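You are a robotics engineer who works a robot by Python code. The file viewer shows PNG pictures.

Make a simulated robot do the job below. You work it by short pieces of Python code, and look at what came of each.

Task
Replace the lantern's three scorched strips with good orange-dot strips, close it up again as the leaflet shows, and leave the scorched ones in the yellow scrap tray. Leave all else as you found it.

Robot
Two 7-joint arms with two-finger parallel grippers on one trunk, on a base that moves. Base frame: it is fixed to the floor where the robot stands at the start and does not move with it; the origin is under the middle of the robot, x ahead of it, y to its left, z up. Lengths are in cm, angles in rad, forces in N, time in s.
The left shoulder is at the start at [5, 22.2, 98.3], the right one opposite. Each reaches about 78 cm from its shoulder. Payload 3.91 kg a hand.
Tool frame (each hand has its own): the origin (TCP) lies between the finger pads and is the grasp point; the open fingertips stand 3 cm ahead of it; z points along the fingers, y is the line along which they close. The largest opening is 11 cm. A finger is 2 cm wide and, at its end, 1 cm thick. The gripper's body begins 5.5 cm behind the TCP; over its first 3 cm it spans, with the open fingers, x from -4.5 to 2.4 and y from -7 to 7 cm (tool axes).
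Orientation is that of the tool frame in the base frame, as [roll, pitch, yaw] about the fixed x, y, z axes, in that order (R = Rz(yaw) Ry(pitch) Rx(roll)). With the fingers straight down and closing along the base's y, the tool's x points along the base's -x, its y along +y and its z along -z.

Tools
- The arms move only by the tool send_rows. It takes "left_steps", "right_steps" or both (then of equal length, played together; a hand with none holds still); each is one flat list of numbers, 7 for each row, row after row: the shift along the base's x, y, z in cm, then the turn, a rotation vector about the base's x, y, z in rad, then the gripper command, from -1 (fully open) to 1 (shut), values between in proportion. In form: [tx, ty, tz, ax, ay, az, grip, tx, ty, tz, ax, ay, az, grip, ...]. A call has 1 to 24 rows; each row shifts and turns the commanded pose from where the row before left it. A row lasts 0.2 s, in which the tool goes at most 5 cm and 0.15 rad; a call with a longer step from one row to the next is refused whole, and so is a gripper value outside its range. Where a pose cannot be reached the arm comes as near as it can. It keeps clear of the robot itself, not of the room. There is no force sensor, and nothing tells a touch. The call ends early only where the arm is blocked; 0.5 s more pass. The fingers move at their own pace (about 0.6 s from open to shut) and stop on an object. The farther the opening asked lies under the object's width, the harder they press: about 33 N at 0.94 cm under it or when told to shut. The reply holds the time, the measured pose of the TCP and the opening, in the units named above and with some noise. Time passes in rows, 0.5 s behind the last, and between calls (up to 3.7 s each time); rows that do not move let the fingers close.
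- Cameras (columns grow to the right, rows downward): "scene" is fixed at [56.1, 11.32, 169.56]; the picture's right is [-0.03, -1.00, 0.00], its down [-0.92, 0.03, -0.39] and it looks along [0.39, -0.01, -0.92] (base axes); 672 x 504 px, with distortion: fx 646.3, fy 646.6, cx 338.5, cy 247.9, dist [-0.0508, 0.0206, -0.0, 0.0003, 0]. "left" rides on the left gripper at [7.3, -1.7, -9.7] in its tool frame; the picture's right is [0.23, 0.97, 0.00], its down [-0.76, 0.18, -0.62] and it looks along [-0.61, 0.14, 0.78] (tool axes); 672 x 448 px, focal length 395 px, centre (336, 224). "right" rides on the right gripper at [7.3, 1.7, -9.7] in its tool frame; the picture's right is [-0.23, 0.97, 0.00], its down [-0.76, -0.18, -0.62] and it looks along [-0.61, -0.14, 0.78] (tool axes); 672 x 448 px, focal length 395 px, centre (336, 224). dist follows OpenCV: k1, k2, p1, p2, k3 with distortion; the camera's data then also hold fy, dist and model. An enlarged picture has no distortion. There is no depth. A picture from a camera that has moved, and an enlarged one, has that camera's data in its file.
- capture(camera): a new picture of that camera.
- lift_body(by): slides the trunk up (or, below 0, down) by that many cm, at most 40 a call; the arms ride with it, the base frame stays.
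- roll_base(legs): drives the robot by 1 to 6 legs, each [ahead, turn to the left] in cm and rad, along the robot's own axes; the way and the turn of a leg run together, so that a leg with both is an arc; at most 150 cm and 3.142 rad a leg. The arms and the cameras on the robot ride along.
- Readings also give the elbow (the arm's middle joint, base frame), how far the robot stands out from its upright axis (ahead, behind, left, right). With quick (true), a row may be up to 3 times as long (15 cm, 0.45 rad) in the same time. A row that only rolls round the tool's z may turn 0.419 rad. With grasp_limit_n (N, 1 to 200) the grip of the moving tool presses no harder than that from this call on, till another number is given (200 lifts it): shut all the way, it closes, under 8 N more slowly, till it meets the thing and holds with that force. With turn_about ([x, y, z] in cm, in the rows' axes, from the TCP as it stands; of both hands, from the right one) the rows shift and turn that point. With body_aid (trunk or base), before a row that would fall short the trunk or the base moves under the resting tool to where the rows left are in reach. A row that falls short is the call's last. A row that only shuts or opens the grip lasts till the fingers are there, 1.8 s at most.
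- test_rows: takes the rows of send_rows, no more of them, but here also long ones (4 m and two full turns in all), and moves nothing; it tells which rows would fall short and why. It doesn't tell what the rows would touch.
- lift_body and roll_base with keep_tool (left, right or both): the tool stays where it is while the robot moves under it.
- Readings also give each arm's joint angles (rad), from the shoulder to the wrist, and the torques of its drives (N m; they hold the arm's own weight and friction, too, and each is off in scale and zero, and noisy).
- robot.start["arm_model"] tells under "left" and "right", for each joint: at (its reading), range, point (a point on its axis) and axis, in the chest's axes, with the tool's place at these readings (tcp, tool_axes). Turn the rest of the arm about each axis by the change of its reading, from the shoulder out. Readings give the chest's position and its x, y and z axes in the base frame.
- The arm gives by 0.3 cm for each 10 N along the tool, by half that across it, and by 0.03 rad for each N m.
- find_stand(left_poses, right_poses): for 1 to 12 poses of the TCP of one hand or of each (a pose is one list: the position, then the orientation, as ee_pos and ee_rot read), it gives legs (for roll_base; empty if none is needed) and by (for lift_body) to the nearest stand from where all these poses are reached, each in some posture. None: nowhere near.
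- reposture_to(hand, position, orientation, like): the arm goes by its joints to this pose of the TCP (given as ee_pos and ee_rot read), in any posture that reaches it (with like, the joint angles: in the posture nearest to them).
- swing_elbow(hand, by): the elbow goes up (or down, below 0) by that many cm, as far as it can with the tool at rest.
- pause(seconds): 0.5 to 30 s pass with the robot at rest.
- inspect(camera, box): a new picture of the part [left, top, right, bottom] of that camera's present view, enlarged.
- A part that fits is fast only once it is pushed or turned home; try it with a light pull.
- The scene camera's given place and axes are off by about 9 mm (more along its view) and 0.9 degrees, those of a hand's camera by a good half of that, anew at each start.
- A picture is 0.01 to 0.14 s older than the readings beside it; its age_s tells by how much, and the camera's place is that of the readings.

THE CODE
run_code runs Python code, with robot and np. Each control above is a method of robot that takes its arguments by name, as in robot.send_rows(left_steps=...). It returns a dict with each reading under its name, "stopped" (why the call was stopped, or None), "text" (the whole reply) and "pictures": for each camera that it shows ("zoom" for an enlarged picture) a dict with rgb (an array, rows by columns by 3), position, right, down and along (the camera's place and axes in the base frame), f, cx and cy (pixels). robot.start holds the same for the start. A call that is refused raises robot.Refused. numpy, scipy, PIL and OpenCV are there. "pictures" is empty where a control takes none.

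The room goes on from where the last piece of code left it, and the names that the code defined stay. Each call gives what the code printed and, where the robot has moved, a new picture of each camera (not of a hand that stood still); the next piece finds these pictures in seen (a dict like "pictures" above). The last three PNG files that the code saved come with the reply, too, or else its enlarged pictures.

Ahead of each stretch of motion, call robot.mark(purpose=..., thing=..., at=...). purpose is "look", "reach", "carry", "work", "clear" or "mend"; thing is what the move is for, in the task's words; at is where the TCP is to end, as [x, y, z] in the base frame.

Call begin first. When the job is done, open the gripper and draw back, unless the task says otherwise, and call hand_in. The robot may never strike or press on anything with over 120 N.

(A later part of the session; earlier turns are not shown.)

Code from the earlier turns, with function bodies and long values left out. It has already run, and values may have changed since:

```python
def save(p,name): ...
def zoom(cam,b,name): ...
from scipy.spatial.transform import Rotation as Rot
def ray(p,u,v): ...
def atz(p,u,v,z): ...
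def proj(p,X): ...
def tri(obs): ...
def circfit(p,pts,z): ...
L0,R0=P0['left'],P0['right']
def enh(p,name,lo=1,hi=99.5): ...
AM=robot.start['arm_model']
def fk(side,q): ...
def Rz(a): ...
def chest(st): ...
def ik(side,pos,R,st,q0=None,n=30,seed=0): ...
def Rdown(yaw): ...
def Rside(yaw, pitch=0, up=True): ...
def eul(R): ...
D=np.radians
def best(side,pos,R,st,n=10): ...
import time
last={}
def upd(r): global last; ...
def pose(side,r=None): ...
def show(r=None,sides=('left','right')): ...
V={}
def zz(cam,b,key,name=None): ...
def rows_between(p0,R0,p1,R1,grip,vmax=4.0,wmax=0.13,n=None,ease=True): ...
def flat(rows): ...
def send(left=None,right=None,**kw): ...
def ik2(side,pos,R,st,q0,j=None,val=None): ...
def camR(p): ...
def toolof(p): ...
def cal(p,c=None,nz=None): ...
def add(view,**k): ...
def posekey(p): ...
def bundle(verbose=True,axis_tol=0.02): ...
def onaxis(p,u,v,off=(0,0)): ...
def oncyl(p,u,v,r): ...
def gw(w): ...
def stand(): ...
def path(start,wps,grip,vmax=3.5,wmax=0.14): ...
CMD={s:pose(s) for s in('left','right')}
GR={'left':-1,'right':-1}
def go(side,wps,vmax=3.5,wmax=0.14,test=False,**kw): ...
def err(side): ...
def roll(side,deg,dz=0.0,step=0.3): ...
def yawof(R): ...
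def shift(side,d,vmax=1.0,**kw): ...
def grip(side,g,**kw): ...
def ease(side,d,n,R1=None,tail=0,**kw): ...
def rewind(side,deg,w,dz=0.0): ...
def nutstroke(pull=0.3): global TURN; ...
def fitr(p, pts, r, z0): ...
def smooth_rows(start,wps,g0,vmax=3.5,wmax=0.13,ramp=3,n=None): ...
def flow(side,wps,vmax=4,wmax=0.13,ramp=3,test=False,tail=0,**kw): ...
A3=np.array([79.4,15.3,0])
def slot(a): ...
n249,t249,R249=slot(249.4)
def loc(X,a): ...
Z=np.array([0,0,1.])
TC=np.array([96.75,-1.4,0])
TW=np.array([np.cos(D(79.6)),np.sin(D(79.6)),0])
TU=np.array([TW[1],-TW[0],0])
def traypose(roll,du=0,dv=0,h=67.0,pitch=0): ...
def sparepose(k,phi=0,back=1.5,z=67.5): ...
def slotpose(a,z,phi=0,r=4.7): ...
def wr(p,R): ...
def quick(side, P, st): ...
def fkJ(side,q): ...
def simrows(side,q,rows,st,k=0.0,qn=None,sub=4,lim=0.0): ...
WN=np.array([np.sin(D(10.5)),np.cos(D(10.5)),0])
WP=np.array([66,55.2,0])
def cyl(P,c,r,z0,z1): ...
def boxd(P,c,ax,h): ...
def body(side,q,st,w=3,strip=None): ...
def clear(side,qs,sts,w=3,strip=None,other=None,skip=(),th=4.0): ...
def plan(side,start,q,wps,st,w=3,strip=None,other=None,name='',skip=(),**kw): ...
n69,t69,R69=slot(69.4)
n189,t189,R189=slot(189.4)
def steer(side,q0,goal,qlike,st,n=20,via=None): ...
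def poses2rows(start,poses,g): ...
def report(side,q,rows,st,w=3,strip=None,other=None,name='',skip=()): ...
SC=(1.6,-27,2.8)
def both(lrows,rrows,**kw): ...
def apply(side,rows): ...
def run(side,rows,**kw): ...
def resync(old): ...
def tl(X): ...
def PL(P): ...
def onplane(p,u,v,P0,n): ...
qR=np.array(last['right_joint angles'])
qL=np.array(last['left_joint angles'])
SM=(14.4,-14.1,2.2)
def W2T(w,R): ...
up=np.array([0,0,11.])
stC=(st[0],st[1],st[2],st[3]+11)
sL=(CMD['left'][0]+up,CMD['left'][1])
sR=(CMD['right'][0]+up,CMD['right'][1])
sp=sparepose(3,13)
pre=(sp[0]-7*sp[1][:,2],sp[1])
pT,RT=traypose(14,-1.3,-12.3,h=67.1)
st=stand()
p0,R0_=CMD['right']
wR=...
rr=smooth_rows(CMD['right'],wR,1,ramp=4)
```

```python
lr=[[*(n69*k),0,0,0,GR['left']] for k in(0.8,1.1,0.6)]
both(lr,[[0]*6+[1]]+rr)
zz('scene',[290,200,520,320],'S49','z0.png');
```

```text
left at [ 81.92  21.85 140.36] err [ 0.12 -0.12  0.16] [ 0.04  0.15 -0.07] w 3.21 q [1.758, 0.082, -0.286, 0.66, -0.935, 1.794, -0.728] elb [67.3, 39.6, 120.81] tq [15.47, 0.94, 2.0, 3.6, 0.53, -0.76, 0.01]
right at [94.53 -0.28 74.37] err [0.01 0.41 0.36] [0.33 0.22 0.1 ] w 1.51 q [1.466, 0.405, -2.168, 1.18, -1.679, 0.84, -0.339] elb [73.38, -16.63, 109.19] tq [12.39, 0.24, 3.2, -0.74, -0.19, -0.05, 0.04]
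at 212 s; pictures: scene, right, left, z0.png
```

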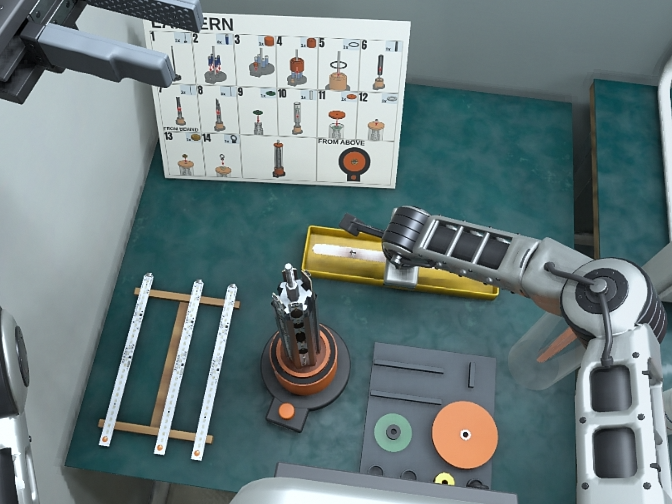

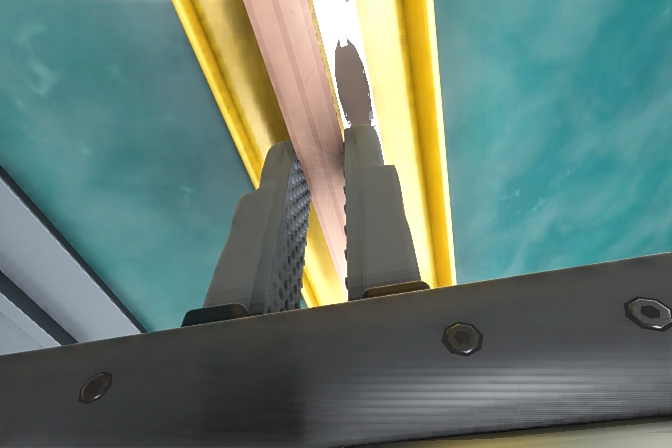

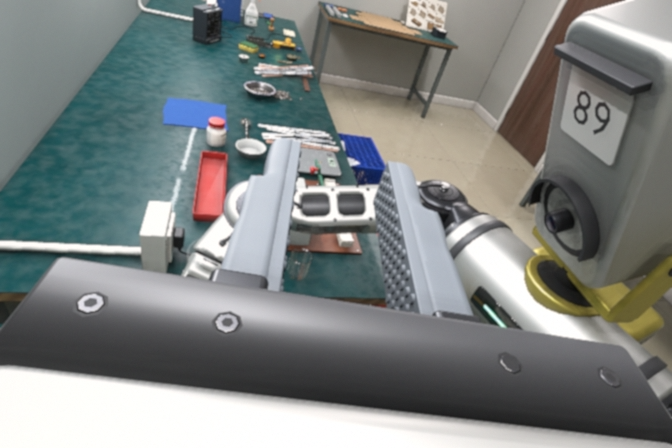

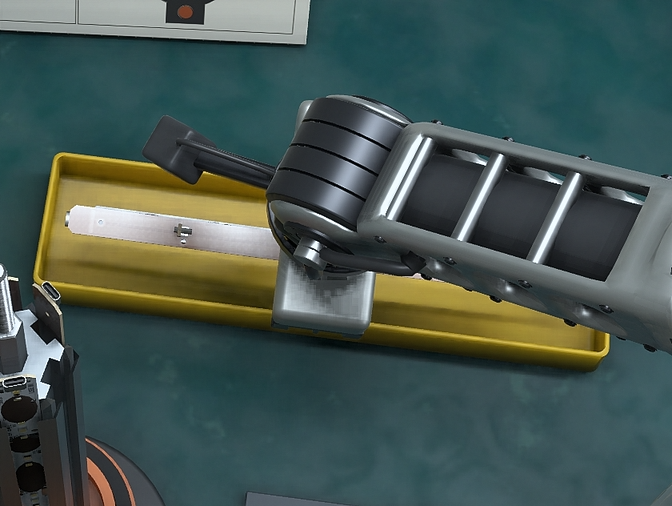

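```python
t,R=toolof(dict(seen['right'],cam='right'));mid=t+2.2*R[:,2];print(tl(mid),tl(atz(cal(V['S49']),67,219,mid[2]-0.2)))
usb=tl(atz(cal(V['S49']),67,219,mid[2]-0.2))
tip=t+3*R[:,2];tgt=TC+TU*(-0.95)+TW*(tl(tip)[1]+14.3-usb[1])+Z*67.15
d=tgt-tip;print(d)
ease('right',d,5)
robot.mark(purpose='clear',thing='scorched strip',at=list(tgt+[-2,0,12]))
grip('right',gw(2.1))
zz('right',[200,0,460,300],'R50','z0.png')
st=stand();qR=np.array(last['right_joint angles']);qL=np.array(last['left_joint angles']);p0,R0_=CMD['right']
pre189=(A3+7*n189+[0,0,102.4],R189)
for nm,mid_ in [('a',[([88,2,92],Rside(D(70),D(60))),([76,6,103],Rside(D(45),D(15)))]),
   ('b',[([90,3,90],Rside(D(50),D(60))),([79,7,100],Rside(D(15),D(15))),([72,10,102],Rside(D(8),D(3)))]),
   ('c',[([88,2,95],Rside(D(80),D(70))),([75,7,108],Rside(D(65),D(35))),([71,11,106],Rside(D(30),D(15)))]),
   ('d',[([90,3,90],Rside(D(20),D(70))),([78,6,98],Rside(D(-5),D(35))),([72,10,102],Rside(D(0),D(10)))])]:
    e,q,qs=plan('right',CMD['right'],qR,[(p0-6*R0_[:,2],R0_)]+mid_+[pre189],st,2.6,name=nm);print(qs[::3,5].round(2))
```

```text
[-1.97  0.64 72.32] [-2.03 14.85 72.12]
[ 0.71552418 -0.69397828 -4.39170141]
right at [95.3  -1.31 69.77] err [0.06 0.07 0.15] [0.33 0.22 0.1 ] w 1.51 q [1.342, 0.353, -2.152, 0.997, -1.656, 0.777, -0.436] elb [73.03, -15.14, 105.68] tq [12.79, 0.85, 2.59, -0.38, -0.23, -0.14, 0.0]
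right at [95.3  -1.28 69.82] err [0.06 0.1  0.2 ] [0.07 0.09 0.16] w 2.11 q [1.344, 0.351, -2.154, 0.997, -1.66, 0.78, -0.433] elb [73.01, -15.04, 105.82] tq [12.01, 0.5, 2.55, -1.22, -0.23, 0.16, -0.01]
a right 22 rows; end q [ 1.94 -0.17 -2.23  2.4  -2.69  2.01  2.57] elb [ 71.   0. 123.] miss 13.5 margin 0.0 j 4 row 14 dq 0.4
    {('tube', 'upper'): (4.0, 0), ('tube', 'fore'): (3.5, 0), ('table', 'fing'): (2.9, 0)}
[0.79 0.85 0.85 0.65 0.54 0.95 2.01 2.01]
b right 22 rows; end q [ 2.05 -0.25 -2.27  2.39 -2.56  2.01  2.73] elb [ 69.   2. 125.] miss 5.9 margin 0.0 j 5 row 14 dq 0.33
    {('tube', 'upper'): (4.0, 0), ('tube', 'fore'): (3.5, 0), ('table', 'fing'): (2.9, 0), ('core', 'body'): (3.7, 13), ('core', 'fing'): (3.9, 21)}
[0.79 0.85 0.8  0.69 0.9  1.43 2.01 2.01]
c right 25 rows; end q [ 1.94 -0.17 -2.23  2.4  -2.69  2.01  2.58] elb [ 71.   0. 123.] miss 10.7 margin 0.0 j 4 row 15 dq 0.41
    {('tube', 'upper'): (4.0, 0), ('tube', 'fore'): (3.5, 0), ('table', 'fing'): (2.9, 0), ('core', 'fing'): (1.7, 20)}
[0.79 0.89 1.   1.02 0.8  0.69 1.34 2.01 2.01]
d right 24 rows; end q [ 2.18 -0.35 -2.3   2.39 -2.43  2.01  2.87] elb [ 66.   5. 128.] miss 2.6 margin 0.0 j 6 row 18 dq 0.26
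    {('tube', 'upper'): (4.0, 0), ('tube', 'fore'): (3.5, 0), ('table', 'fing'): (3.0, 0), ('core', 'body'): (1.0, 14), ('core', 'fing'): (3.2, 17)}
[0.79 0.88 0.93 0.97 1.04 1.48 2.01 2.01]
at 214 s; pictures: scene, right, z0.png
```

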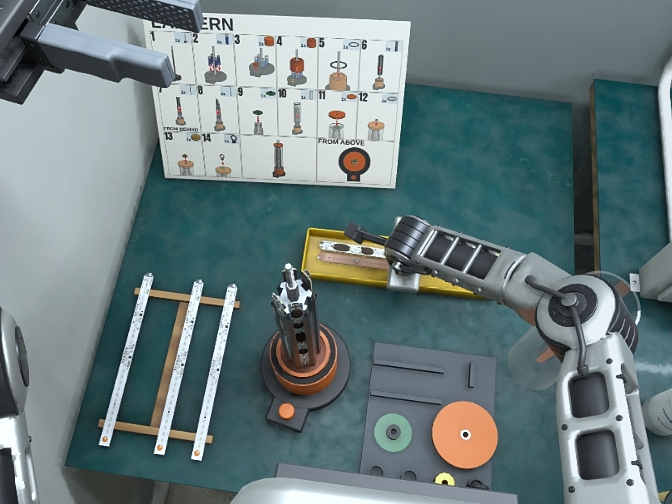

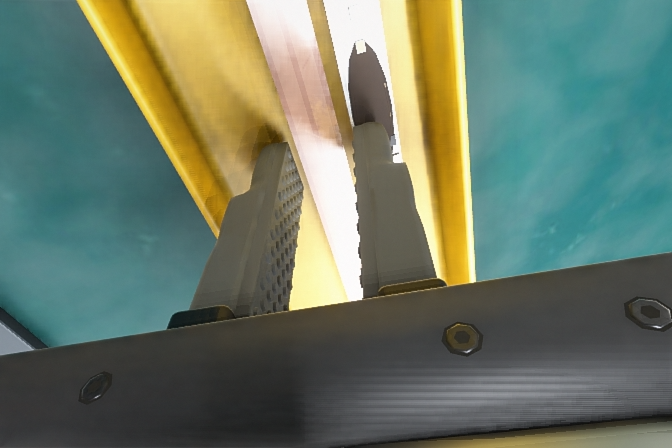

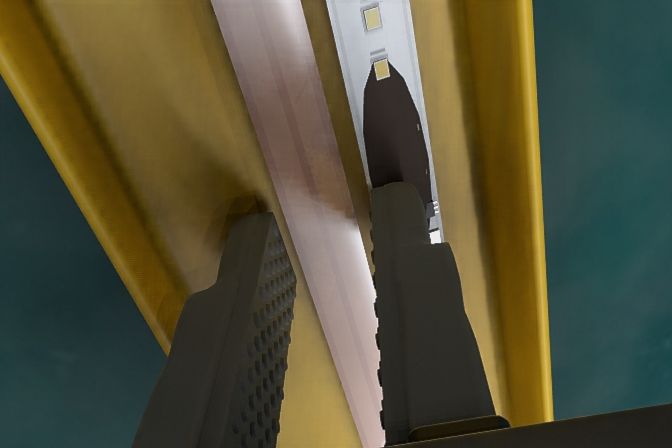

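```python
sL=CMD['left']
for nm,mid_ in [('a',[W2T([80,33,128],Rside(D(-85),0)),W2T([62,20,112],Rside(D(-20),0))]),
                ('b',[W2T([78,30,130],Rside(D(-80),0)),W2T([58,16,114],Rside(D(-5),0))]),
                ('c',[W2T([76,31,132],Rside(D(-70),0)),W2T([56,17,116],Rside(D(0),0))])]:
    e,q,qs=plan('left',sL,qL,mid_+[(pre189[0]+[-1.5,0,3],R189),pre189],st,2.6,name=nm);print(qs[::3,5].round(2))
    e,q,qs=plan('left',e,q,[slotpose(189.4,102.4),slotpose(189.4,129.4)],st,2.6,name=' pull',skip=('core',),vmax=2)
    for yw in(-80,-100):
        Rh=Rside(D(yw));Ph=np.array([79,19.5,138.5])
        plan('left',e,q,[(e[0]+[-1,0,5],R189),(np.array([75,18,138.5]),Rside(D(-35))),(Ph,Rh)],st,1.6,SC,name='  pass')
```

```text
a left 21 rows; end q [ 2.04 -0.35 -2.18  2.23 -2.42  2.01  2.68] elb [ 65.  26. 125.] miss 12.2 margin 0.0 j 5 row 12 dq 0.58
    {('wall', 'upper'): (2.3, 8), ('core', 'body'): (3.4, 12), ('core', 'fing'): (2.6, 13)}
[1.77 1.35 1.   0.9  1.15 1.7  2.01]
 pull left 18 rows; end q [ 2.55  0.16 -1.66  2.1  -2.08  1.66  1.93] elb [ 55.  39. 138.] miss 0.0 margin 0.01 j 6 row 0 dq 0.1
    {}
  pass left 17 rows; end q [ 1.77  0.6  -0.96  1.5  -0.72  0.97 -0.5 ] elb [ 62.  53. 119.] miss 0.0 margin 0.35 j 6 row 0 dq 0.32
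    {('core', 'strip'): (1.7, 0), ('wall', 'upper'): (-6.1, 11), ('wall', 'fore'): (-1.0, 12)}
  pass left 20 rows; end q [ 1.73  0.4  -0.87  1.17 -0.54  1.36 -0.75] elb [ 65.  48. 119.] miss 0.0 margin 0.35 j 6 row 0 dq 0.31
    {('core', 'strip'): (1.7, 0), ('wall', 'upper'): (-6.1, 12), ('wall', 'fore'): (-1.1, 12)}
b left 22 rows; end q [ 2.08 -0.38 -2.19  2.23 -2.37  2.01  2.72] elb [ 64.  25. 125.] miss 6.4 margin 0.0 j 5 row 12 dq 0.33
    {('wall', 'upper'): (2.5, 8), ('core', 'fing'): (2.7, 15)}
[1.76 1.28 0.94 0.98 1.33 1.8  2.01 2.01]
 pull left 18 rows; end q [ 2.6   0.16 -1.7   2.1  -2.07  1.64  1.96] elb [ 54.  39. 139.] miss 0.0 margin 0.01 j 6 row 0 dq 0.1
    {}
  pass left 17 rows; end q [ 1.78  0.62 -0.98  1.52 -0.69  0.93 -0.51] elb [ 61.  53. 120.] miss 0.0 margin 0.31 j 1 row 2 dq 0.35
    {('core', 'strip'): (0.8, 0), ('wall', 'upper'): (-6.3, 12), ('wall', 'fore'): (-1.3, 12)}
  pass left 20 rows; end q [ 1.74  0.42 -0.89  1.19 -0.5   1.32 -0.76] elb [ 65.  48. 119.] miss 0.0 margin 0.31 j 1 row 2 dq 0.34
    {('core', 'strip'): (0.8, 0), ('wall', 'upper'): (-6.3, 12), ('wall', 'fore'): (-1.3, 12)}
c left 23 rows; end q [ 2.11 -0.4  -2.19  2.23 -2.35  2.01  2.75] elb [ 64.  24. 126.] miss 6.8 margin 0.0 j 5 row 13 dq 0.27
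    {('wall', 'upper'): (1.3, 9), ('core', 'fing'): (3.9, 22)}
[1.77 1.34 0.98 0.97 1.35 1.84 2.01 2.01]
 pull left 18 rows; end q [ 2.63  0.15 -1.72  2.1  -2.07  1.63  1.97] elb [ 53.  39. 139.] miss 0.0 margin 0.01 j 2 row 0 dq 0.1
    {}
  pass left 17 rows; end q [ 1.79  0.64 -1.    1.52 -0.67  0.9  -0.52] elb [ 61.  53. 120.] miss 0.0 margin 0.28 j 1 row 2 dq 0.38
    {('core', 'strip'): (0.4, 0), ('wall', 'upper'): (-6.4, 12), ('wall', 'fore'): (-1.4, 12)}
  pass left 20 rows; end q [ 1.74  0.44 -0.9   1.19 -0.48  1.29 -0.76] elb [ 64.  49. 119.] miss 0.0 margin 0.28 j 1 row 2 dq 0.36
    {('core', 'strip'): (0.4, 0), ('wall', 'upper'): (-6.4, 12), ('wall', 'fore'): (-1.4, 12)}
at 214 s; pictures: none, as the robot has not moved
```

```python
def evalpath(side,start,q,wps,st,w=3,strip=None,other=None,skip=(),vmax=4,wmax=0.13,ign=()):
    rows=smooth_rows(start,wps,0,vmax,wmax);o=simrows(side,q,rows,st,sub=1);qs=np.array([a[0] for a in o]);rg=np.array(AM[side]['range'])
    mg=np.minimum(qs-rg[:,0],rg[:,1]-qs).min();miss=max(a[4] for a in o);dq=np.abs(np.diff(np.vstack([q,qs]),axis=0)).max()
    if miss>0.5 or mg<0.02: return 200+miss,None
    c=clear(side,qs[1:-1],st,w,strip,other,skip,th=5);cm=min([v[0] for k,v in c.items() if k not in ign and k[0]!='table']+[5])
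    ct=min([v[0] for k,v in c.items() if k[0]=='table' and k[1] not in('fing','strip')]+[5]);cm=min(cm,ct)
    return len(rows)+6*max(0,4.5-cm)**1.5+60*max(0,0.22-mg)+40*max(0,dq-0.28),(len(rows),cm,round(mg,2),round(dq,2),qs[-1].round(2),o[-1][1].round(0))
def search(side,start,q,pre,vias,post,st,iters=150,seed=0,sig=(4,4,5,18,18),extra=None,**kw):
    rng=np.random.default_rng(seed)
    mk=lambda v:pre+[(np.array(a[:3],float),Rside(D(a[3]),D(a[4]))) for a in v]+post
    def ev(v):
        c,i=evalpath(side,start,q,mk(v),st,**kw)
        return (c+(extra(i) if (extra and i) else 0)),i
    cand=[(np.array(v,float),)+ev(np.array(v,float)) for v in vias];cand.sort(key=lambda a:a[1]);v,c,i=cand[0]
    for k in range(iters):
        v2=v+rng.normal(size=v.shape)*np.array(sig)*rng.choice([0.3,0.6,1.2])*(rng.random(v.shape)<0.6);c2,i2=ev(v2)
        if c2<c: v,c,i=v2,c2,i2
    print(round(c,1),i,v.round(0).tolist());return mk(v)
t0=time.time()
wR=search('right',CMD['right'],qR,[(p0-6*R0_[:,2],R0_)],[[[85,0,82,70,55],[72,3,85,45,5],[70,10,95,20,-10]],[[82,0,82,80,60],[70,5,82,60,10],[69,12,92,25,-10]],[[85,2,82,60,50],[74,5,82,35,10],[70,12,90,12,-5]]],[pre189],st,iters=200,w=2.6,ign=(('core','fing'),))
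print(time.time()-t0)
```

```text
114.2 (31, -1.0, np.float64(0.12), np.float64(0.2), array([ 0.58,  0.25, -1.4 ,  2.39, -0.94, -1.74, -2.12]), array([ 61., -13.,  89.])) [[82.0, 6.0, 82.0, 68.0, 23.0], [76.0, 4.0, 82.0, 41.0, -17.0], [71.0, 18.0, 89.0, 14.0, -24.0]]
4.865503549575806
at 214 s; pictures: none, as the robot has not moved
```

```python
def simswing(side,q,st,dz,n=60):
    c,C=chest(st);x0,R0,pts,J=fkJ(side,q);z0=pts[3][2];q=np.array(q,float);qs=[];rg=np.array(AM[side]['range'])
    for i in range(400):
        x,R,pts,J=fkJ(side,q);nv=np.linalg.svd(J)[2][-1]
        dzz=fkJ(side,q+1e-3*nv)[2][3][2]-pts[3][2]
        if dzz*dz<0: nv=-nv
        q2=q+0.04*nv
        x,R,p2,J=fkJ(side,q2);q2=q2+np.linalg.pinv(J)@np.r_[(x0-x)/100,Rot.from_matrix(R0@R.T).as_rotvec()]
        if (q2<rg[:,0]).any() or (q2>rg[:,1]).any() or abs(dzz)<2e-4: break
        q=q2;qs.append(q.copy())
        if abs(p2[3][2]-z0)>=abs(dz): break
    print('swing to',q.round(2),(C@fkJ(side,q)[2][3]+c).round(0),clear(side,qs[::4],st));return q
P1=W2T([71,-6,103],Rside(D(68),D(55)));print(P1[0])
e,q,qs=plan('right',CMD['right'],qR,[(p0-6*R0_[:,2],R0_),P1],st,2.6,name='P1');print(qs[::2,5].round(2))
for dz in(-32,-36):
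    q1=simswing('right',q,st,dz)
    e2,q2,qs=plan('right',e,q1,[W2T([62,1,102],Rside(D(42),D(18))),W2T([54.5,9,102.4],Rside(D(14),0)),pre189],st,2.6,name='pre')
    e3,q3,qs=plan('right',e2,q2,[slotpose(189.4,102.4),slotpose(189.4,129.4)],st,1.6,name=' pull',skip=('core',),vmax=2)
    pT,RT=traypose(24,-0.3,0,h=67.4)
    e4,q4,qs=plan('right',e3,q3,[(e3[0]+[-1,-1.5,3],Rside(D(15))),([80,3,127],Rside(D(45),D(10))),([92,6,108],Rside(D(72),D(50))),(pT+[-3,-1,12],RT),(pT,RT)],st,1.6,SC,name='  tray')
```

```text
[75.0910394   4.12567784 87.40334508]
P1 right 12 rows; end q [ 1.64  1.03 -2.06  2.26 -2.03  0.63  0.33] elb [ 64. -32. 113.] miss 0.0 margin 0.25 j 4 row 11 dq 0.14
    {('tube', 'upper'): (3.9, 0), ('tube', 'fore'): (3.5, 0), ('table', 'fing'): (2.9, 0)}
[0.79 0.85 0.82 0.77 0.69 0.63]
swing to [ 0.11  0.   -0.02  2.26 -2.57  1.96 -0.7 ] [50. -9. 84.] {('side', 'upper'): (3.8, 12)}
pre right 15 rows; end q [-1.06 -0.4  -0.83  2.44 -2.86  0.2  -1.27] elb [20.  0. 99.] miss 9.3 margin 0.0 j 5 row 6 dq 0.23
    {('core', 'fing'): (0.8, 8)}
 pull right 18 rows; end q [-1.15 -0.3  -1.95  2.51 -2.86  0.35 -2.12] elb [ 18.  -3. 103.] miss 23.0 margin 0.0 j 2 row 0 dq 0.16
    {}
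  tray right 26 rows; end q [-1.15  2.57  0.46  1.95  1.67  0.45 -3.  ] elb [ 70. -22. 122.] miss 49.0 margin 0.0 j 1 row 0 dq 2.56
    {('table', 'strip'): (-1.9, 23), ('core', 'strip'): (-1.2, 22), ('core', 'body'): (3.7, 18), ('core', 'cam'): (3.7, 19), ('core', 'fing'): (1.4, 23)}
swing to [ 0.11  0.   -0.02  2.26 -2.57  1.96 -0.7 ] [50. -9. 84.] {('side', 'upper'): (3.8, 12)}
pre right 15 rows; end q [-1.06 -0.4  -0.83  2.44 -2.86  0.2  -1.27] elb [20.  0. 99.] miss 9.3 margin 0.0 j 5 row 6 dq 0.23
    {('core', 'fing'): (0.8, 8)}
 pull right 18 rows; end q [-1.15 -0.3  -1.95  2.51 -2.86  0.35 -2.12] elb [ 18.  -3. 103.] miss 23.0 margin 0.0 j 2 row 0 dq 0.16
    {}
  tray right 26 rows; end q [-1.15  2.57  0.46  1.95  1.67  0.45 -3.  ] elb [ 70. -22. 122.] miss 49.0 margin 0.0 j 1 row 0 dq 2.56
    {('table', 'strip'): (-1.9, 23), ('core', 'strip'): (-1.2, 22), ('core', 'body'): (3.7, 18), ('core', 'cam'): (3.7, 19), ('core', 'fing'): (1.4, 23)}
at 214 s; pictures: none, as the robot has not moved
```

```python
pT,RT=traypose(24,-0.3,0,h=67.4)
for dz in(-10,-16,-22):
    print('--- swing',dz)
    q1=simswing('right',q,st,dz)
    e2,q2,qs=plan('right',e,q1,[W2T([63,2,102],Rside(D(42),D(18))),W2T([55,9,102.4],Rside(D(14),0)),pre189],st,2.6,name='pre')
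    e3,q3,qs=plan('right',e2,q2,[slotpose(189.4,102.4),slotpose(189.4,129.4)],st,1.6,name=' pull',skip=('core',),vmax=2)
    e4,q4,qs=plan('right',e3,q3,[(e3[0]+[-1,-1.5,3],Rside(D(15))),([80,3,127],Rside(D(45),D(10))),([92,6,108],Rside(D(72),D(50))),(pT+[-3,-1,12],RT),(pT,RT)],st,1.6,SC,name='  tray')
print('--- back')
bk=np.array([-9*np.cos(st[2]),-9*np.sin(st[2]),0]);stD=(st[0]+bk[0],st[1]+bk[1],st[2],st[3])
e2,q2,qs=plan('right',(e[0]+bk,e[1]),q,[W2T([58,0,103],Rside(D(42),D(18))),W2T([54,9,102.4],Rside(D(14),0)),pre189],stD,2.6,name='pre')
e3,q3,qs=plan('right',e2,q2,[slotpose(189.4,102.4),slotpose(189.4,129.4)],stD,1.6,name=' pull',skip=('core',),vmax=2)
```

```text
--- swing -10
swing to [ 0.87  1.05 -1.19  2.26 -2.03  0.98  0.09] [ 61. -33. 103.] {}
pre right 15 rows; end q [ 1.88 -0.12 -2.2   2.4  -2.77  2.01  2.48] elb [ 72.  -1. 121.] miss 15.6 margin 0.0 j 5 row 6 dq 0.69
    {('core', 'fing'): (0.3, 6), ('side', 'upper'): (2.7, 5), ('tube', 'upper'): (0.6, 11)}
 pull right 18 rows; end q [ 2.41  0.35 -1.53  2.25 -2.12  1.58  1.81] elb [ 64. -16. 135.] miss 0.0 margin 0.01 j 6 row 0 dq 0.09
    {}
  tray right 26 rows; end q [-0.82 -0.4  -1.31  0.03 -0.68  1.84 -3.  ] elb [24.  1. 95.] miss 94.5 margin 0.0 j 2 row 23 dq 3.5
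    {('core', 'body'): (-2.9, 23), ('core', 'fore'): (-6.4, 23), ('core', 'wrist'): (0.8, 23), ('table', 'strip'): (-2.5, 23), ('core', 'fing'): (0.2, 23), ('core', 'strip'): (2.9, 23), ('table', 'fing'): (0.3, 23), ('core', 'cam'): (1.0, 24), ('side', 'strip'): (3.8, 24)}
--- swing -16
swing to [ 0.53  0.92 -0.79  2.26 -2.08  1.19 -0.03] [ 58. -31.  97.] {}
pre right 15 rows; end q [-1.06 -0.4  -0.84  2.44 -2.86  0.2  -1.27] elb [20.  0. 99.] miss 13.5 margin 0.0 j 5 row 6 dq 0.72
    {('side', 'upper'): (3.1, 2), ('core', 'fing'): (-0.2, 6)}
 pull right 18 rows; end q [-1.15 -0.3  -1.95  2.51 -2.86  0.35 -2.12] elb [ 18.  -3. 103.] miss 22.9 margin 0.0 j 2 row 0 dq 0.16
    {}
  tray right 26 rows; end q [-1.15  2.57  0.46  1.95  1.67  0.45 -3.  ] elb [ 70. -22. 122.] miss 49.0 margin 0.0 j 1 row 0 dq 2.56
    {('tube', 'strip'): (4.0, 5), ('table', 'strip'): (-1.9, 23), ('core', 'strip'): (-1.2, 22), ('core', 'body'): (3.7, 18), ('core', 'cam'): (3.7, 19), ('core', 'fing'): (1.4, 23)}
--- swing -22
swing to [ 0.29  0.69 -0.47  2.26 -2.16  1.44 -0.19] [ 55. -27.  91.] {('side', 'upper'): (3.8, 12)}
pre right 15 rows; end q [-1.06 -0.4  -0.83  2.44 -2.86  0.2  -1.27] elb [20.  0. 99.] miss 9.4 margin 0.0 j 5 row 6 dq 0.42
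    {('core', 'fing'): (-0.3, 6)}
 pull right 18 rows; end q [-1.15 -0.3  -1.95  2.51 -2.86  0.35 -2.12] elb [ 18.  -3. 103.] miss 23.0 margin 0.0 j 2 row 0 dq 0.16
    {}
  tray right 26 rows; end q [-1.15  2.57  0.46  1.95  1.67  0.45 -3.  ] elb [ 70. -22. 122.] miss 49.2 margin 0.0 j 1 row 0 dq 2.54
    {('table', 'strip'): (-1.9, 23), ('core', 'strip'): (-1.2, 22), ('core', 'body'): (3.7, 18), ('core', 'cam'): (3.7, 19), ('core', 'fing'): (1.4, 23)}
--- back
pre right 15 rows; end q [ 1.93  0.04 -2.28  2.19 -2.86  1.88  2.38] elb [ 64.  -7. 123.] miss 10.9 margin 0.0 j 5 row 6 dq 0.39
    {('core', 'fing'): (3.9, 14)}
 pull right 18 rows; end q [ 2.49  0.34 -1.87  2.03 -2.32  1.42  1.82] elb [ 54. -17. 136.] miss 0.1 margin 0.0 j 5 row 0 dq 0.08
    {}
at 214 s; pictures: none, as the robot has not moved
```

```python
def simrows(side,q,rows,st,sub=2,lam=0.004):
    c,C=chest(st);q=np.array(q,float);x,R,_,_=fkJ(side,q);rg=np.array(AM[side]['range']);out=[]
    for r in rows:
        for s in range(sub):
            x=x+C.T@np.array(r[:3])/sub;R=Rot.from_rotvec(C.T@np.array(r[3:6])/sub).as_matrix()@R
            for it in range(2):
                a,b,pts,J=fkJ(side,q);e=np.r_[(x-a)/100,Rot.from_matrix(R@b.T).as_rotvec()]
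                free=np.ones(7,bool);dq=np.zeros(7)
                for k in range(4):
                    Jf=J[:,free];dq[free]=Jf.T@np.linalg.solve(Jf@Jf.T+lam**2*np.eye(6),e-J[:,~free]@dq[~free])
                    bad=free&((q+dq<rg[:,0])|(q+dq>rg[:,1]))
                    if not bad.any(): break
                    dq[bad]=(np.clip(q+dq,rg[:,0],rg[:,1])-q)[bad];free&=~bad
                m=np.abs(dq).max();q=np.clip(q+dq*min(1,0.5/max(m,1e-9)),rg[:,0],rg[:,1])
        a,b,pts,J=fkJ(side,q);out.append((q.copy(),C@pts[3]+c,C@pts[5]+c,C@a+c,np.linalg.norm(x-a)+19*Rot.from_matrix(R@b.T).magnitude()))
    return out
P1=W2T([69,-8,99],Rside(D(70),D(12)));print(P1[0])
e,q,qs=plan('right',CMD['right'],qR,[(p0-6*R0_[:,2],R0_),([84,3,86],Rside(D(75),D(50))),P1],st,2.6,name='P1');print(qs[::2,5].round(2))
for dz in(0,-6,-12,-18):
    print('--- swing',dz)
    q1=simswing('right',q,st,dz) if dz else q
    e2,q2,qs=plan('right',e,q1,[W2T([62,1,101],Rside(D(42),D(0))),W2T([55,9,102.4],Rside(D(14),0)),pre189],st,2.6,name='pre');print(qs[::2,5].round(2))
```

```text
[75.36975932  9.50076989 95.04136141]
P1 right 16 rows; end q [ 0.76  1.13 -1.25  2.27 -2.26  0.1   0.17] elb [ 58. -34. 103.] miss 0.1 margin 0.24 j 4 row 15 dq 0.4
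    {('tube', 'upper'): (4.0, 0), ('tube', 'fore'): (3.2, 9), ('table', 'fing'): (2.9, 0), ('tube', 'wrist'): (3.8, 10), ('core', 'fing'): (3.4, 15)}
[0.79 0.86 0.77 0.66 0.54 0.33 0.06 0.1 ]
--- swing 0
pre right 12 rows; end q [-1.14 -0.4  -0.81  2.49 -2.86 -0.05 -1.16] elb [ 19.  -0. 101.] miss 8.2 margin 0.0 j 5 row 4 dq 0.4
    {('core', 'fing'): (0.2, 4)}
[ 0.14  0.43  0.71  0.8   0.42 -0.01]
--- swing -6
swing to [ 0.33  0.98 -0.74  2.27 -1.84  0.34 -0.37] [ 55. -33.  97.] {('core', 'fing'): (3.4, 6)}
pre right 12 rows; end q [-1.14 -0.4  -0.81  2.49 -2.86 -0.05 -1.16] elb [ 19.  -0. 101.] miss 8.2 margin 0.0 j 2 row 6 dq 0.4
    {('core', 'fing'): (0.2, 4)}
[ 0.35  0.55  0.71  0.8   0.42 -0.01]
--- swing -12
swing to [ 0.08  0.73 -0.4   2.27 -1.82  0.64 -0.54] [ 51. -29.  91.] {('core', 'fing'): (3.4, 10)}
pre right 12 rows; end q [-1.14 -0.4  -0.81  2.49 -2.86 -0.05 -1.16] elb [ 19.  -0. 101.] miss 8.2 margin 0.0 j 2 row 6 dq 0.4
    {('core', 'fing'): (0.2, 4)}
[ 0.64  0.69  0.76  0.8   0.42 -0.01]
--- swing -18
swing to [-0.04  0.33 -0.12  2.27 -1.9   1.05 -0.7 ] [ 46. -19.  85.] {('core', 'fing'): (3.4, 14)}
pre right 12 rows; end q [-1.14 -0.4  -0.81  2.49 -2.86 -0.05 -1.16] elb [ 19.  -0. 101.] miss 8.2 margin 0.0 j 2 row 6 dq 0.25
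    {('core', 'fing'): (0.2, 4)}
[ 1.05  0.97  0.88  0.8   0.42 -0.01]
at 214 s; pictures: none, as the robot has not moved
```

```python
def TV(w,yaw,pitch):
    p,R=W2T(w,Rside(D(yaw),D(pitch)));return [*p,yaw,pitch]
def evalpath(side,start,q,wps,st,w=3,strip=None,other=None,skip=(),vmax=4,wmax=0.13,ign=(),mj=(0,1,2,3,4,5,6)):
    rows=smooth_rows(start,wps,0,vmax,wmax);o=simrows(side,q,rows,st,sub=2);qs=np.array([a[0] for a in o]);rg=np.array(AM[side]['range'])
    mg=np.minimum(qs-rg[:,0],rg[:,1]-qs)[:,list(mj)].min();miss=max(a[4] for a in o);dq=np.abs(np.diff(np.vstack([q,qs]),axis=0)).max()
    if miss>0.6: return 200+miss,None
    c=clear(side,qs[1:-1],st,w,strip,other,skip,th=5);cm=min([v[0] for k,v in c.items() if k not in ign and k[0]!='table']+[5])
    ct=min([v[0] for k,v in c.items() if k[0]=='table' and k[1] not in('fing','strip')]+[5]);cm=min(cm,ct)
    return len(rows)+6*max(0,4-cm)**1.5+60*max(0,0.12-mg)+40*max(0,dq-0.3),(len(rows),cm,round(mg,2),round(dq,2),qs[-1].round(2),o[-1][1].round(0))
inits=[[TV([78,-6,97],75,45),TV([69,-8,96],70,-5),TV([60,2,99],35,-8)],[TV([76,-5,94],75,45),TV([67,-5,92],75,-15),TV([58,4,97],30,-12)],[TV([76,-5,94],80,45),TV([66,-3,90],80,-15),TV([57,6,95],30,-15)],[TV([76,-7,97],75,45),TV([67,-8,95],80,-10),TV([60,0,98],40,-10)]]
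t0=time.time()
wR=search('right',CMD['right'],qR,[(p0-6*R0_[:,2],R0_)],inits,[pre189],st,iters=300,w=2.6,sig=(3,3,4,12,12),extra=lambda i:max(0,i[5][2]-98))
print(time.time()-t0)
e2,q2,qs=plan('right',CMD['right'],qR,wR,st,2.6,name='pre')
flow('right',wR,test=True);
```

```text
27.2 (27, 3.9, np.float64(0.12), np.float64(0.29), array([-0.1 , -0.03, -0.99,  2.39, -1.15, -1.08, -2.5 ]), array([42., -8., 84.])) [[76.0, 5.0, 92.0, 78.0, 42.0], [75.0, 7.0, 103.0, 83.0, 4.0], [73.0, 12.0, 87.0, 40.0, 6.0]]
13.40571928024292
pre right 28 rows; end q [-0.11 -0.03 -0.99  2.39 -1.15 -1.07 -2.5 ] elb [42. -8. 84.] miss 0.0 margin 0.12 j 4 row 27 dq 0.28
    {('tube', 'upper'): (4.0, 0), ('tube', 'fore'): (3.5, 0), ('table', 'fing'): (2.9, 0), ('core', 'fing'): (3.9, 24)}
27 every row is in reach
at 214 s; pictures: scene
```

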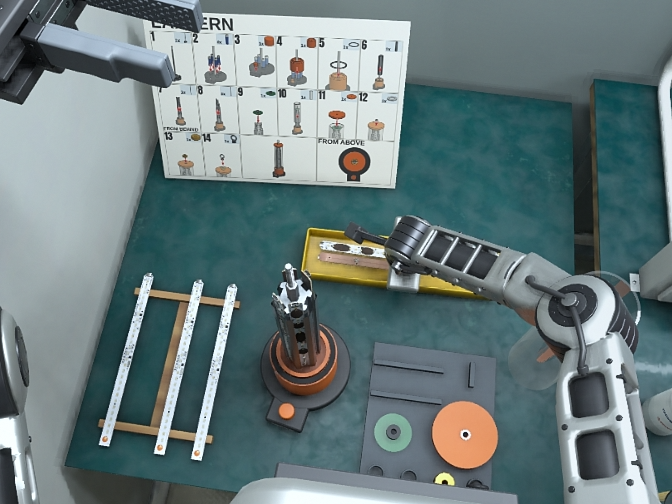

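```python
for zw in(94,99):
  for yw in (68,76):
    wps=[(p0-6*R0_[:,2],R0_),W2T([78,-7,97],Rside(D(76),D(48))),W2T([68,-9,zw],Rside(D(yw),D(-8))),W2T([59.5,1,zw+1],Rside(D(38),D(-8)))]
    e,q,qs=plan('right',CMD['right'],qR,wps,st,2.6,name=f'{zw} {yw}');print('    ',qs[::2,5].round(2))
    e2,q2,qs=plan('right',e,q,[pre189],st,2.6,name='   pre')
```

```text
94 68 right 23 rows; end q [ 0.1   0.63 -0.92  2.36 -0.92 -0.61 -1.89] elb [ 50. -26.  88.] miss 0.0 margin 0.14 j 4 row 20 dq 0.38
    {('tube', 'upper'): (4.0, 0), ('tube', 'fore'): (2.0, 9), ('table', 'fing'): (3.0, 0), ('tube', 'wrist'): (3.9, 11), ('core', 'fing'): (2.3, 22)}
     [ 0.79  0.86  0.75  0.59  0.42  0.21  0.08  0.13  0.26 -0.06 -0.49 -0.61]
   pre right 7 rows; end q [ 0.11  0.09 -1.1   2.39 -1.11 -1.3  -2.39] elb [ 49. -10.  84.] miss 0.0 margin 0.08 j 4 row 3 dq 0.17
    {('core', 'fing'): (2.3, 0)}
94 76 right 24 rows; end q [-0.02  0.54 -0.8   2.36 -0.83 -0.5  -2.05] elb [ 47. -24.  87.] miss 0.0 margin 0.14 j 4 row 21 dq 0.31
    {('tube', 'upper'): (4.0, 0), ('tube', 'fore'): (2.0, 9), ('table', 'fing'): (3.0, 0), ('core', 'fing'): (2.3, 23)}
     [ 0.79  0.86  0.75  0.59  0.42  0.23  0.15  0.2   0.34  0.07 -0.28 -0.49]
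   pre right 7 rows; end q [-0.03  0.02 -1.03  2.39 -1.14 -1.16 -2.46] elb [45. -9. 83.] miss 0.0 margin 0.08 j 4 row 3 dq 0.16
    {('core', 'fing'): (2.3, 0)}
99 68 right 23 rows; end q [ 0.52  0.75 -1.2   2.48 -0.76 -0.92 -1.82] elb [ 59. -27.  94.] miss 0.0 margin 0.02 j 4 row 20 dq 0.37
    {('tube', 'upper'): (4.0, 0), ('tube', 'fore'): (2.1, 9), ('table', 'fing'): (3.0, 0), ('core', 'fing'): (2.8, 22), ('side', 'upper'): (3.0, 21)}
     [ 0.79  0.86  0.75  0.59  0.42  0.23  0.08  0.07  0.14 -0.32 -0.78 -0.92]
   pre right 7 rows; end q [ 0.43  0.22 -1.3   2.39 -1.   -1.61 -2.21] elb [ 58. -13.  87.] miss 0.0 margin 0.02 j 4 row 1 dq 0.17
    {('core', 'fing'): (2.8, 0), ('side', 'upper'): (3.2, 0)}
99 76 right 24 rows; end q [ 0.35  0.69 -1.04  2.48 -0.71 -0.82 -1.96] elb [ 56. -26.  91.] miss 0.0 margin 0.01 j 4 row 21 dq 0.31
    {('tube', 'upper'): (4.0, 0), ('tube', 'fore'): (2.1, 9), ('table', 'fing'): (3.0, 0), ('core', 'fing'): (2.8, 23)}
     [ 0.79  0.86  0.75  0.59  0.42  0.24  0.15  0.16  0.24 -0.11 -0.54 -0.8 ]
   pre right 7 rows; end q [ 0.27  0.16 -1.19  2.39 -1.06 -1.46 -2.3 ] elb [ 53. -12.  85.] miss 0.0 margin 0.02 j 4 row 1 dq 0.16
    {('core', 'fing'): (2.8, 0)}
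at 214 s; pictures: none, as the robot has not moved
```

```python
inits=[[TV([78,-4,99],72,48),TV([68,-7,100],68,-8),TV([59,3,100],36,-8)]]
wR=search('right',CMD['right'],qR,[(p0-6*R0_[:,2],R0_)],inits,[pre189],st,iters=200,w=2.6,sig=(1.5,1.5,2,6,6),extra=lambda i:max(0,i[5][2]-93)+max(0,55-i[5][0]))
e2,q2,qs=plan('right',CMD['right'],qR,wR,st,2.6,name='pre')
e3,q3,qs=plan('right',e2,q2,[slotpose(189.4,102.4),slotpose(189.4,129.4)],st,1.6,name=' pull',skip=('core',),vmax=2)
rows=smooth_rows(CMD['right'],wR,0);A=np.array(rows)
def merge(rows,k):
    out=[]
    for i in range(0,len(rows),k):
        b=np.array(rows[i:i+k]);q_=Rot.identity()
        for r_ in b: q_=Rot.from_rotvec(r_[3:6])*q_
        out.append([*b[:,:3].sum(0),*q_.as_rotvec(),b[-1,6]])
    return out
tr=merge(rows,2)+path(e2,[slotpose(189.4,102.4),slotpose(189.4,129.4)],0,vmax=5)
print(len(tr),robot.test_rows(right_steps=flat(tr))['text'])
pT,RT=traypose(24,-0.3,0,h=67.4)
wT=search('right',e3,q3,[(e3[0]+[-0.6,-0.3,2.5],R189)],[[[78,5,131,35,0],[88,4,116,58,20],[94,7,94,74,62]],[[78,5,131,40,0],[90,5,112,55,10],[96,7,94,65,55]]],[(pT+[-2.5,-1,9],RT),(pT,RT)],st,iters=150,w=1.6,strip=SC)
plan('right',e3,q3,wT,st,1.6,SC,name='tray');
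```

```text
37.5 (28, 3.4, np.float64(0.01), np.float64(0.3), array([ 0.34,  0.19, -1.24,  2.39, -1.03, -1.53, -2.26]), array([ 55., -12.,  85.])) [[83.0, 7.0, 87.0, 76.0, 41.0], [76.0, 9.0, 103.0, 69.0, -9.0], [75.0, 12.0, 107.0, 29.0, -18.0]]
pre right 28 rows; end q [ 0.34  0.19 -1.24  2.39 -1.03 -1.53 -2.26] elb [ 55. -12.  86.] miss 0.0 margin 0.01 j 4 row 21 dq 0.3
    {('tube', 'upper'): (4.0, 0), ('tube', 'fore'): (3.5, 0), ('table', 'fing'): (3.0, 0), ('core', 'fing'): (3.4, 12), ('side', 'upper'): (3.4, 20)}
 pull right 18 rows; end q [ 1.15 -0.4  -0.65  2.24 -0.59 -2.01 -2.9 ] elb [ 68.   6. 104.] miss 0.2 margin 0.0 j 2 row 16 dq 0.13
    {}
21 every row is in reach
201.2 None [[83.0, 13.0, 129.0, 14.0, -21.0], [93.0, 2.0, 111.0, 69.0, -28.0], [93.0, 9.0, 100.0, 81.0, 35.0]]
tray right 34 rows; end q [ 1.34 -0.13 -2.51  0.62 -1.4   0.69 -0.28] elb [ 72.  -2. 105.] miss 1.4 margin 0.0 j 2 row 0 dq 0.33
    {('core', 'strip'): (-1.5, 0), ('tube', 'upper'): (3.2, 7), ('tube', 'fore'): (2.1, 12), ('side', 'upper'): (2.9, 9), ('core', 'wrist'): (0.9, 29), ('core', 'body'): (2.9, 32), ('core', 'fore'): (1.2, 29), ('table', 'strip'): (0.8, 33), ('table', 'fing'): (2.7, 33)}
at 214 s; pictures: scene
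```

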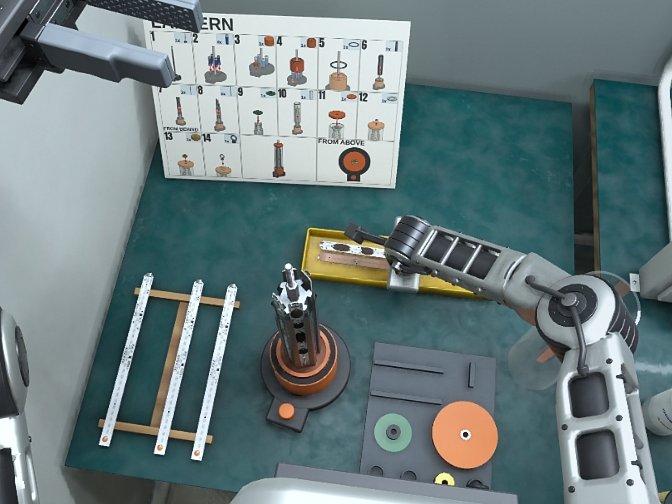

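```python
Rv=W2T([68,-12,107],Rside(D(66),D(0)))
wR=[(p0-6*R0_[:,2],R0_,gw(2.1)),(*W2T([80,-3,102],Rside(D(72),D(50))),gw(2.6)),Rv]
eR,qR1,qsR=plan('right',CMD['right'],qR,wR,st,2.6,name='view');print(qsR[::2,5].round(2))
bk=-11*np.array([np.cos(st[2]),np.sin(st[2]),0]);stD=(st[0]+bk[0],st[1]+bk[1],st[2],st[3])
e2,q2,qs=plan('right',(eR[0]+bk,eR[1]),qR1,[W2T([55,0,103],Rside(D(35))),pre189],stD,2.6,name='pre189');print(qs[::2,5].round(2))
e3,q3,qs=plan('right',e2,q2,[slotpose(189.4,102.4),slotpose(189.4,129.4)],stD,1.6,name=' pull',skip=('core',),vmax=2)
e4,q4,qs=plan('right',e3,q3,[(e3[0]+[-1.5,-1,2.5],R189),W2T([56,-6,124],Rside(D(42))),W2T([60,-14,110],Rside(D(60)))],stD,1.6,SC,name=' aside');print(qs[::2,5].round(2))
sp=sparepose(3,13);pre=(sp[0]-6*sp[1][:,2],sp[1])
wL=[W2T([90,36,124],Rside(D(-75),D(0))),W2T([90,29,108],Rside(D(-15),D(25))),pre]
eL,qL1,qsL=plan('left',CMD['left'],qL,wL,st,3.2,name='spare',other=body('right',qR1,st))
eL,qL2,qs=plan('left',eL,qL1,[sp],st,3.2,name=' down')
```

```text
view right 18 rows; end q [ 0.74  1.34 -0.95  2.42 -2.39 -0.01  0.55] elb [ 54. -37. 108.] miss 0.0 margin 0.09 j 4 row 17 dq 0.27
    {('tube', 'upper'): (4.0, 0), ('tube', 'fore'): (3.5, 0), ('table', 'fing'): (2.9, 0), ('core', 'fing'): (2.3, 10)}
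[0.79 0.86 0.78 0.67 0.53 0.36 0.21 0.09 0.  ]
pre189 right 11 rows; end q [-0.36 -0.4  -0.15  2.2  -2.86  0.32 -0.69] elb [25. -0. 87.] miss 14.1 margin 0.0 j 5 row 4 dq 0.59
    {}
[0.03 0.41 0.76 0.77 0.45 0.32]
 pull right 18 rows; end q [ 0.42 -0.4   0.31  2.51 -2.86  1.34 -0.55] elb [45.  1. 89.] miss 14.4 margin 0.0 j 2 row 0 dq 0.16
    {}
 aside right 13 rows; end q [ 0.21  0.13  0.9   1.7  -1.46  1.9  -1.16] elb [ 42. -16.  85.] miss 1.4 margin 0.0 j 4 row 0 dq 0.28
    {('tube', 'body'): (3.3, 11), ('tube', 'fing'): (3.2, 12), ('table', 'strip'): (0.9, 12), ('side', 'wrist'): (0.1, 12), ('side', 'body'): (1.0, 12), ('side', 'fore'): (2.2, 12)}
[1.34 1.47 1.55 1.65 1.74 1.86 1.9 ]
spare left 27 rows; end q [ 0.83  0.24 -0.94  1.18 -2.46  1.39  0.4 ] elb [61. 43. 94.] miss 0.0 margin 0.23 j 6 row 0 dq 0.2
    {}
 down left 5 rows; end q [ 0.83  0.14 -0.96  0.89 -2.48  1.2   0.31] elb [61. 39. 94.] miss 0.0 margin 0.38 j 5 row 4 dq 0.11
    {('core', 'body'): (3.1, 2), ('table', 'fing'): (2.8, 4)}
at 214 s; pictures: none, as the robot has not moved
```

```python
Rv=W2T([69,-12,100],Rside(D(67),D(-4)))
wR=[(p0-6*R0_[:,2],R0_,gw(2.1)),(*W2T([81,-4,101],Rside(D(72),D(50))),gw(2.6)),Rv]
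eR,qR1,qsR=plan('right',CMD['right'],qR,wR,st,2.6,name='view');print(qsR[::2,5].round(2))
for back in(10,13):
    bk=-back*np.array([np.cos(st[2]),np.sin(st[2]),0]);stD=(st[0]+bk[0],st[1]+bk[1],st[2],st[3])
    e2,q2,qs=plan('right',(eR[0]+bk,eR[1]),qR1,[W2T([55,1,100],Rside(D(35),D(-5))),pre189],stD,2.6,name='pre189');print(qs[::2,5].round(2))
    e3,q3,qs=plan('right',e2,q2,[slotpose(189.4,102.4),slotpose(189.4,129.4)],stD,1.6,name=' pull',skip=('core',),vmax=2)
    e4,q4,qs=plan('right',e3,q3,[(e3[0]+[-1.5,-1,2.5],R189),W2T([56,-4,120],Rside(D(35))),W2T([60,-12,104],Rside(D(56),D(-3)))],stD,1.6,SC,name=' aside');print(qs[::2,5].round(2))
```

```text
view right 18 rows; end q [ 1.38  1.28 -1.91  2.29 -1.87 -0.42 -0.09] elb [ 58. -36. 111.] miss 0.0 margin 0.22 j 4 row 17 dq 0.14
    {('tube', 'upper'): (4.0, 0), ('tube', 'fore'): (3.5, 0), ('table', 'fing'): (2.9, 0), ('core', 'fing'): (3.4, 10)}
[ 0.79  0.86  0.78  0.65  0.5   0.29  0.06 -0.2  -0.4 ]
pre189 right 11 rows; end q [ 1.22  0.37 -1.66  2.16 -0.4  -1.76 -1.58] elb [ 62. -17. 103.] miss 0.0 margin 0.17 j 4 row 3 dq 0.4
    {}
[-0.42 -0.58 -1.   -1.36 -1.67 -1.76]
 pull right 18 rows; end q [ 1.7   0.27 -1.11  2.    0.26 -1.77 -1.97] elb [ 64. -14. 118.] miss 0.0 margin 0.24 j 6 row 14 dq 0.07
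    {}
 aside right 13 rows; end q [ 0.48  1.16 -0.74  2.32 -0.09 -0.12 -1.9 ] elb [ 45. -37. 102.] miss 0.0 margin 0.03 j 4 row 7 dq 0.22
    {('core', 'strip'): (-0.9, 0)}
[-1.77 -1.75 -1.49 -1.06 -0.64 -0.25 -0.12]
pre189 right 11 rows; end q [ 1.27  0.38 -1.68  2.07 -0.34 -1.68 -1.52] elb [ 60. -17. 105.] miss 0.0 margin 0.22 j 4 row 1 dq 0.4
    {}
[-0.42 -0.55 -0.93 -1.28 -1.57 -1.68]
 pull right 18 rows; end q [ 1.75  0.31 -1.19  1.91  0.3  -1.64 -1.92] elb [ 61. -15. 119.] miss 0.0 margin 0.34 j 6 row 0 dq 0.07
    {}
 aside right 13 rows; end q [ 0.65  1.12 -0.88  2.21 -0.14 -0.09 -1.82] elb [ 44. -36. 103.] miss 0.0 margin 0.15 j 4 row 7 dq 0.21
    {('core', 'strip'): (-0.9, 0)}
[-1.65 -1.62 -1.35 -0.95 -0.57 -0.22 -0.09]
at 214 s; pictures: none, as the robot has not moved
```

```python
zz('scene',[135,262,250,320],'Ssp_u','z0.png');zz('scene',[92,415,215,470],'Ssp_d','z1.png')
rr=smooth_rows(CMD['right'],wR,GR['right']);lr=smooth_rows(CMD['left'],wL,GR['left'])
qa=report('right',qR,rr,st,2.6);qb=report('left',qL,lr,st,3.2,other=[body('right',qa[min(i,len(qa)-1)],st) for i in range(len(lr))])
print(robot.test_rows(left_steps=flat(merge(lr,2)))['text'],robot.test_rows(right_steps=flat(rr))['text'])
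```

```text
right 18 rows; end q [ 1.38  1.28 -1.91  2.29 -1.87 -0.42 -0.09] elb [ 58. -36. 111.] miss 0.0 margin 0.22 j 4 row 17 dq 0.14 step 3.2 0.124
    {('tube', 'upper'): (4.0, 0), ('tube', 'fore'): (3.5, 0), ('table', 'fing'): (2.9, 0), ('core', 'fing'): (3.4, 10)}
 left 27 rows; end q [ 0.83  0.24 -0.94  1.18 -2.46  1.39  0.4 ] elb [61. 43. 94.] miss 0.0 margin 0.23 j 6 row 0 dq 0.2 step 4.0 0.124
    {}
every row is in reach every row is in reach
at 214 s; pictures: scene, z0.png, z1.png
```

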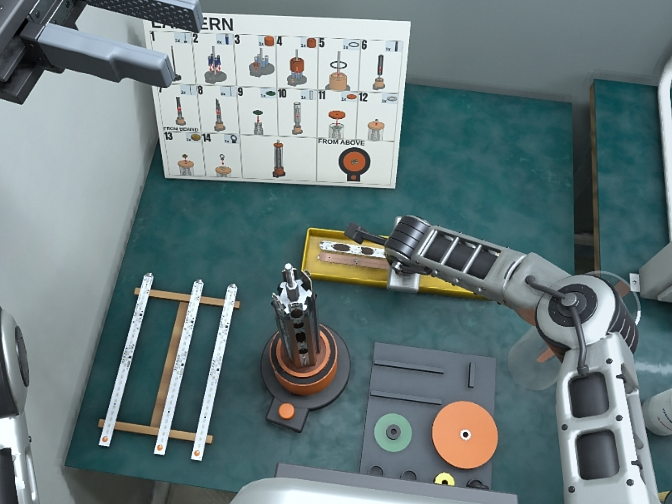

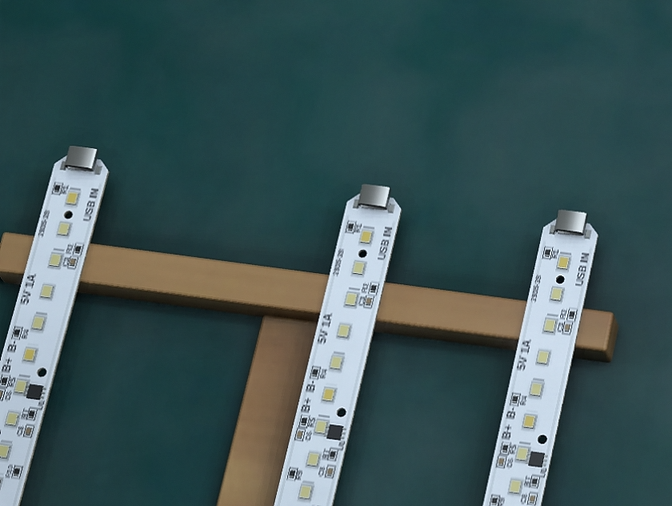

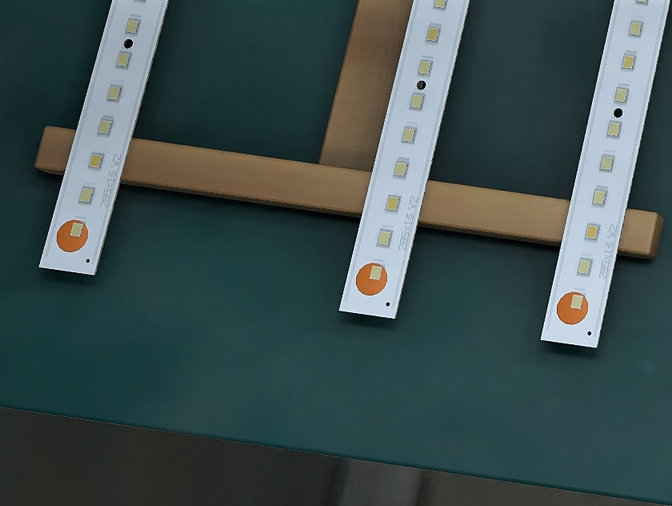

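```python
pu,pd_=cal(V['Ssp_u']),cal(V['Ssp_d'])
SH={1:((53,164),(109,171)),2:((346,203),(401,209)),3:((543,227),(598,235))};DE={1:((39,266),(95,275)),2:((340,310),(395,319)),3:((541,340),(597,348))}
def spare_geo(z):
    out={}
    for k in(1,2,3):
        a=np.mean([atz(pu,*uv,z) for uv in SH[k]],0);b=np.mean([atz(pd_,*uv,z) for uv in DE[k]],0);u=(a-b)/np.linalg.norm(a-b)
        out[k]=((a+0.48*u)[:2],np.degrees(np.arctan2(u[1],u[0])));print(z,k,out[k][0].round(2),round(out[k][1],2),np.linalg.norm(a-b).round(2))
    return out
spare_geo(68.3);SP=spare_geo(67.3)
def sparepose(k,phi=13,back=1.15,z=67.3,depth=0.7):
    e,a=SP[k];u=np.array([np.cos(D(a)),np.sin(D(a)),0]);R=Rside(D(a),D(90-phi))
    return np.r_[e,z]-back*u-(3-depth)*R[:,2],R
sp=sparepose(3);pre=(sp[0]-5*sp[1][:,2],sp[1]);wL[-1]=pre
lr=smooth_rows(CMD['left'],wL,GR['left'])
robot.mark(purpose='reach',thing='good strip',at=list(sp[0]))
both(lr,rr)
zz('left',[250,40,430,230],'L51','z0.png');zz('scene',[258,265,323,325],'S51','z1.png');zz('right',[255,0,415,130],'R51','z2.png');
```

```text
68.3 1 [95.45 41.18] -10.0 27.65
68.3 2 [93.97 32.72] -9.95 27.66
68.3 3 [93.01 27.06] -9.96 27.7
67.3 1 [95.84 41.47] -10.0 27.92
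67.3 2 [94.35 32.93] -9.95 27.93
67.3 3 [93.37 27.22] -9.96 27.97
left at [90.54 27.8  74.43] err [-0.08  0.1   0.02] [ 0.03 -0.01 -0.11] w 3.21 q [0.833, 0.215, -0.93, 1.11, -2.477, 1.363, 0.36] elb [60.78, 41.88, 94.41] tq [15.06, -0.61, 3.9, 4.64, -0.12, -0.15, -0.04]
right at [ 76.45   5.71 101.48] err [0.03 0.23 0.15] [ 0.01 -0.11  0.01] w 2.63 q [1.14, 1.292, -1.648, 2.292, -1.936, -0.353, -0.063] elb [57.34, -36.61, 108.73] tq [5.75, 4.03, 3.5, 2.59, -0.1, -0.91, -0.05]
at 220 s; pictures: scene, right, left, z0.png, z1.png, z2.png
```

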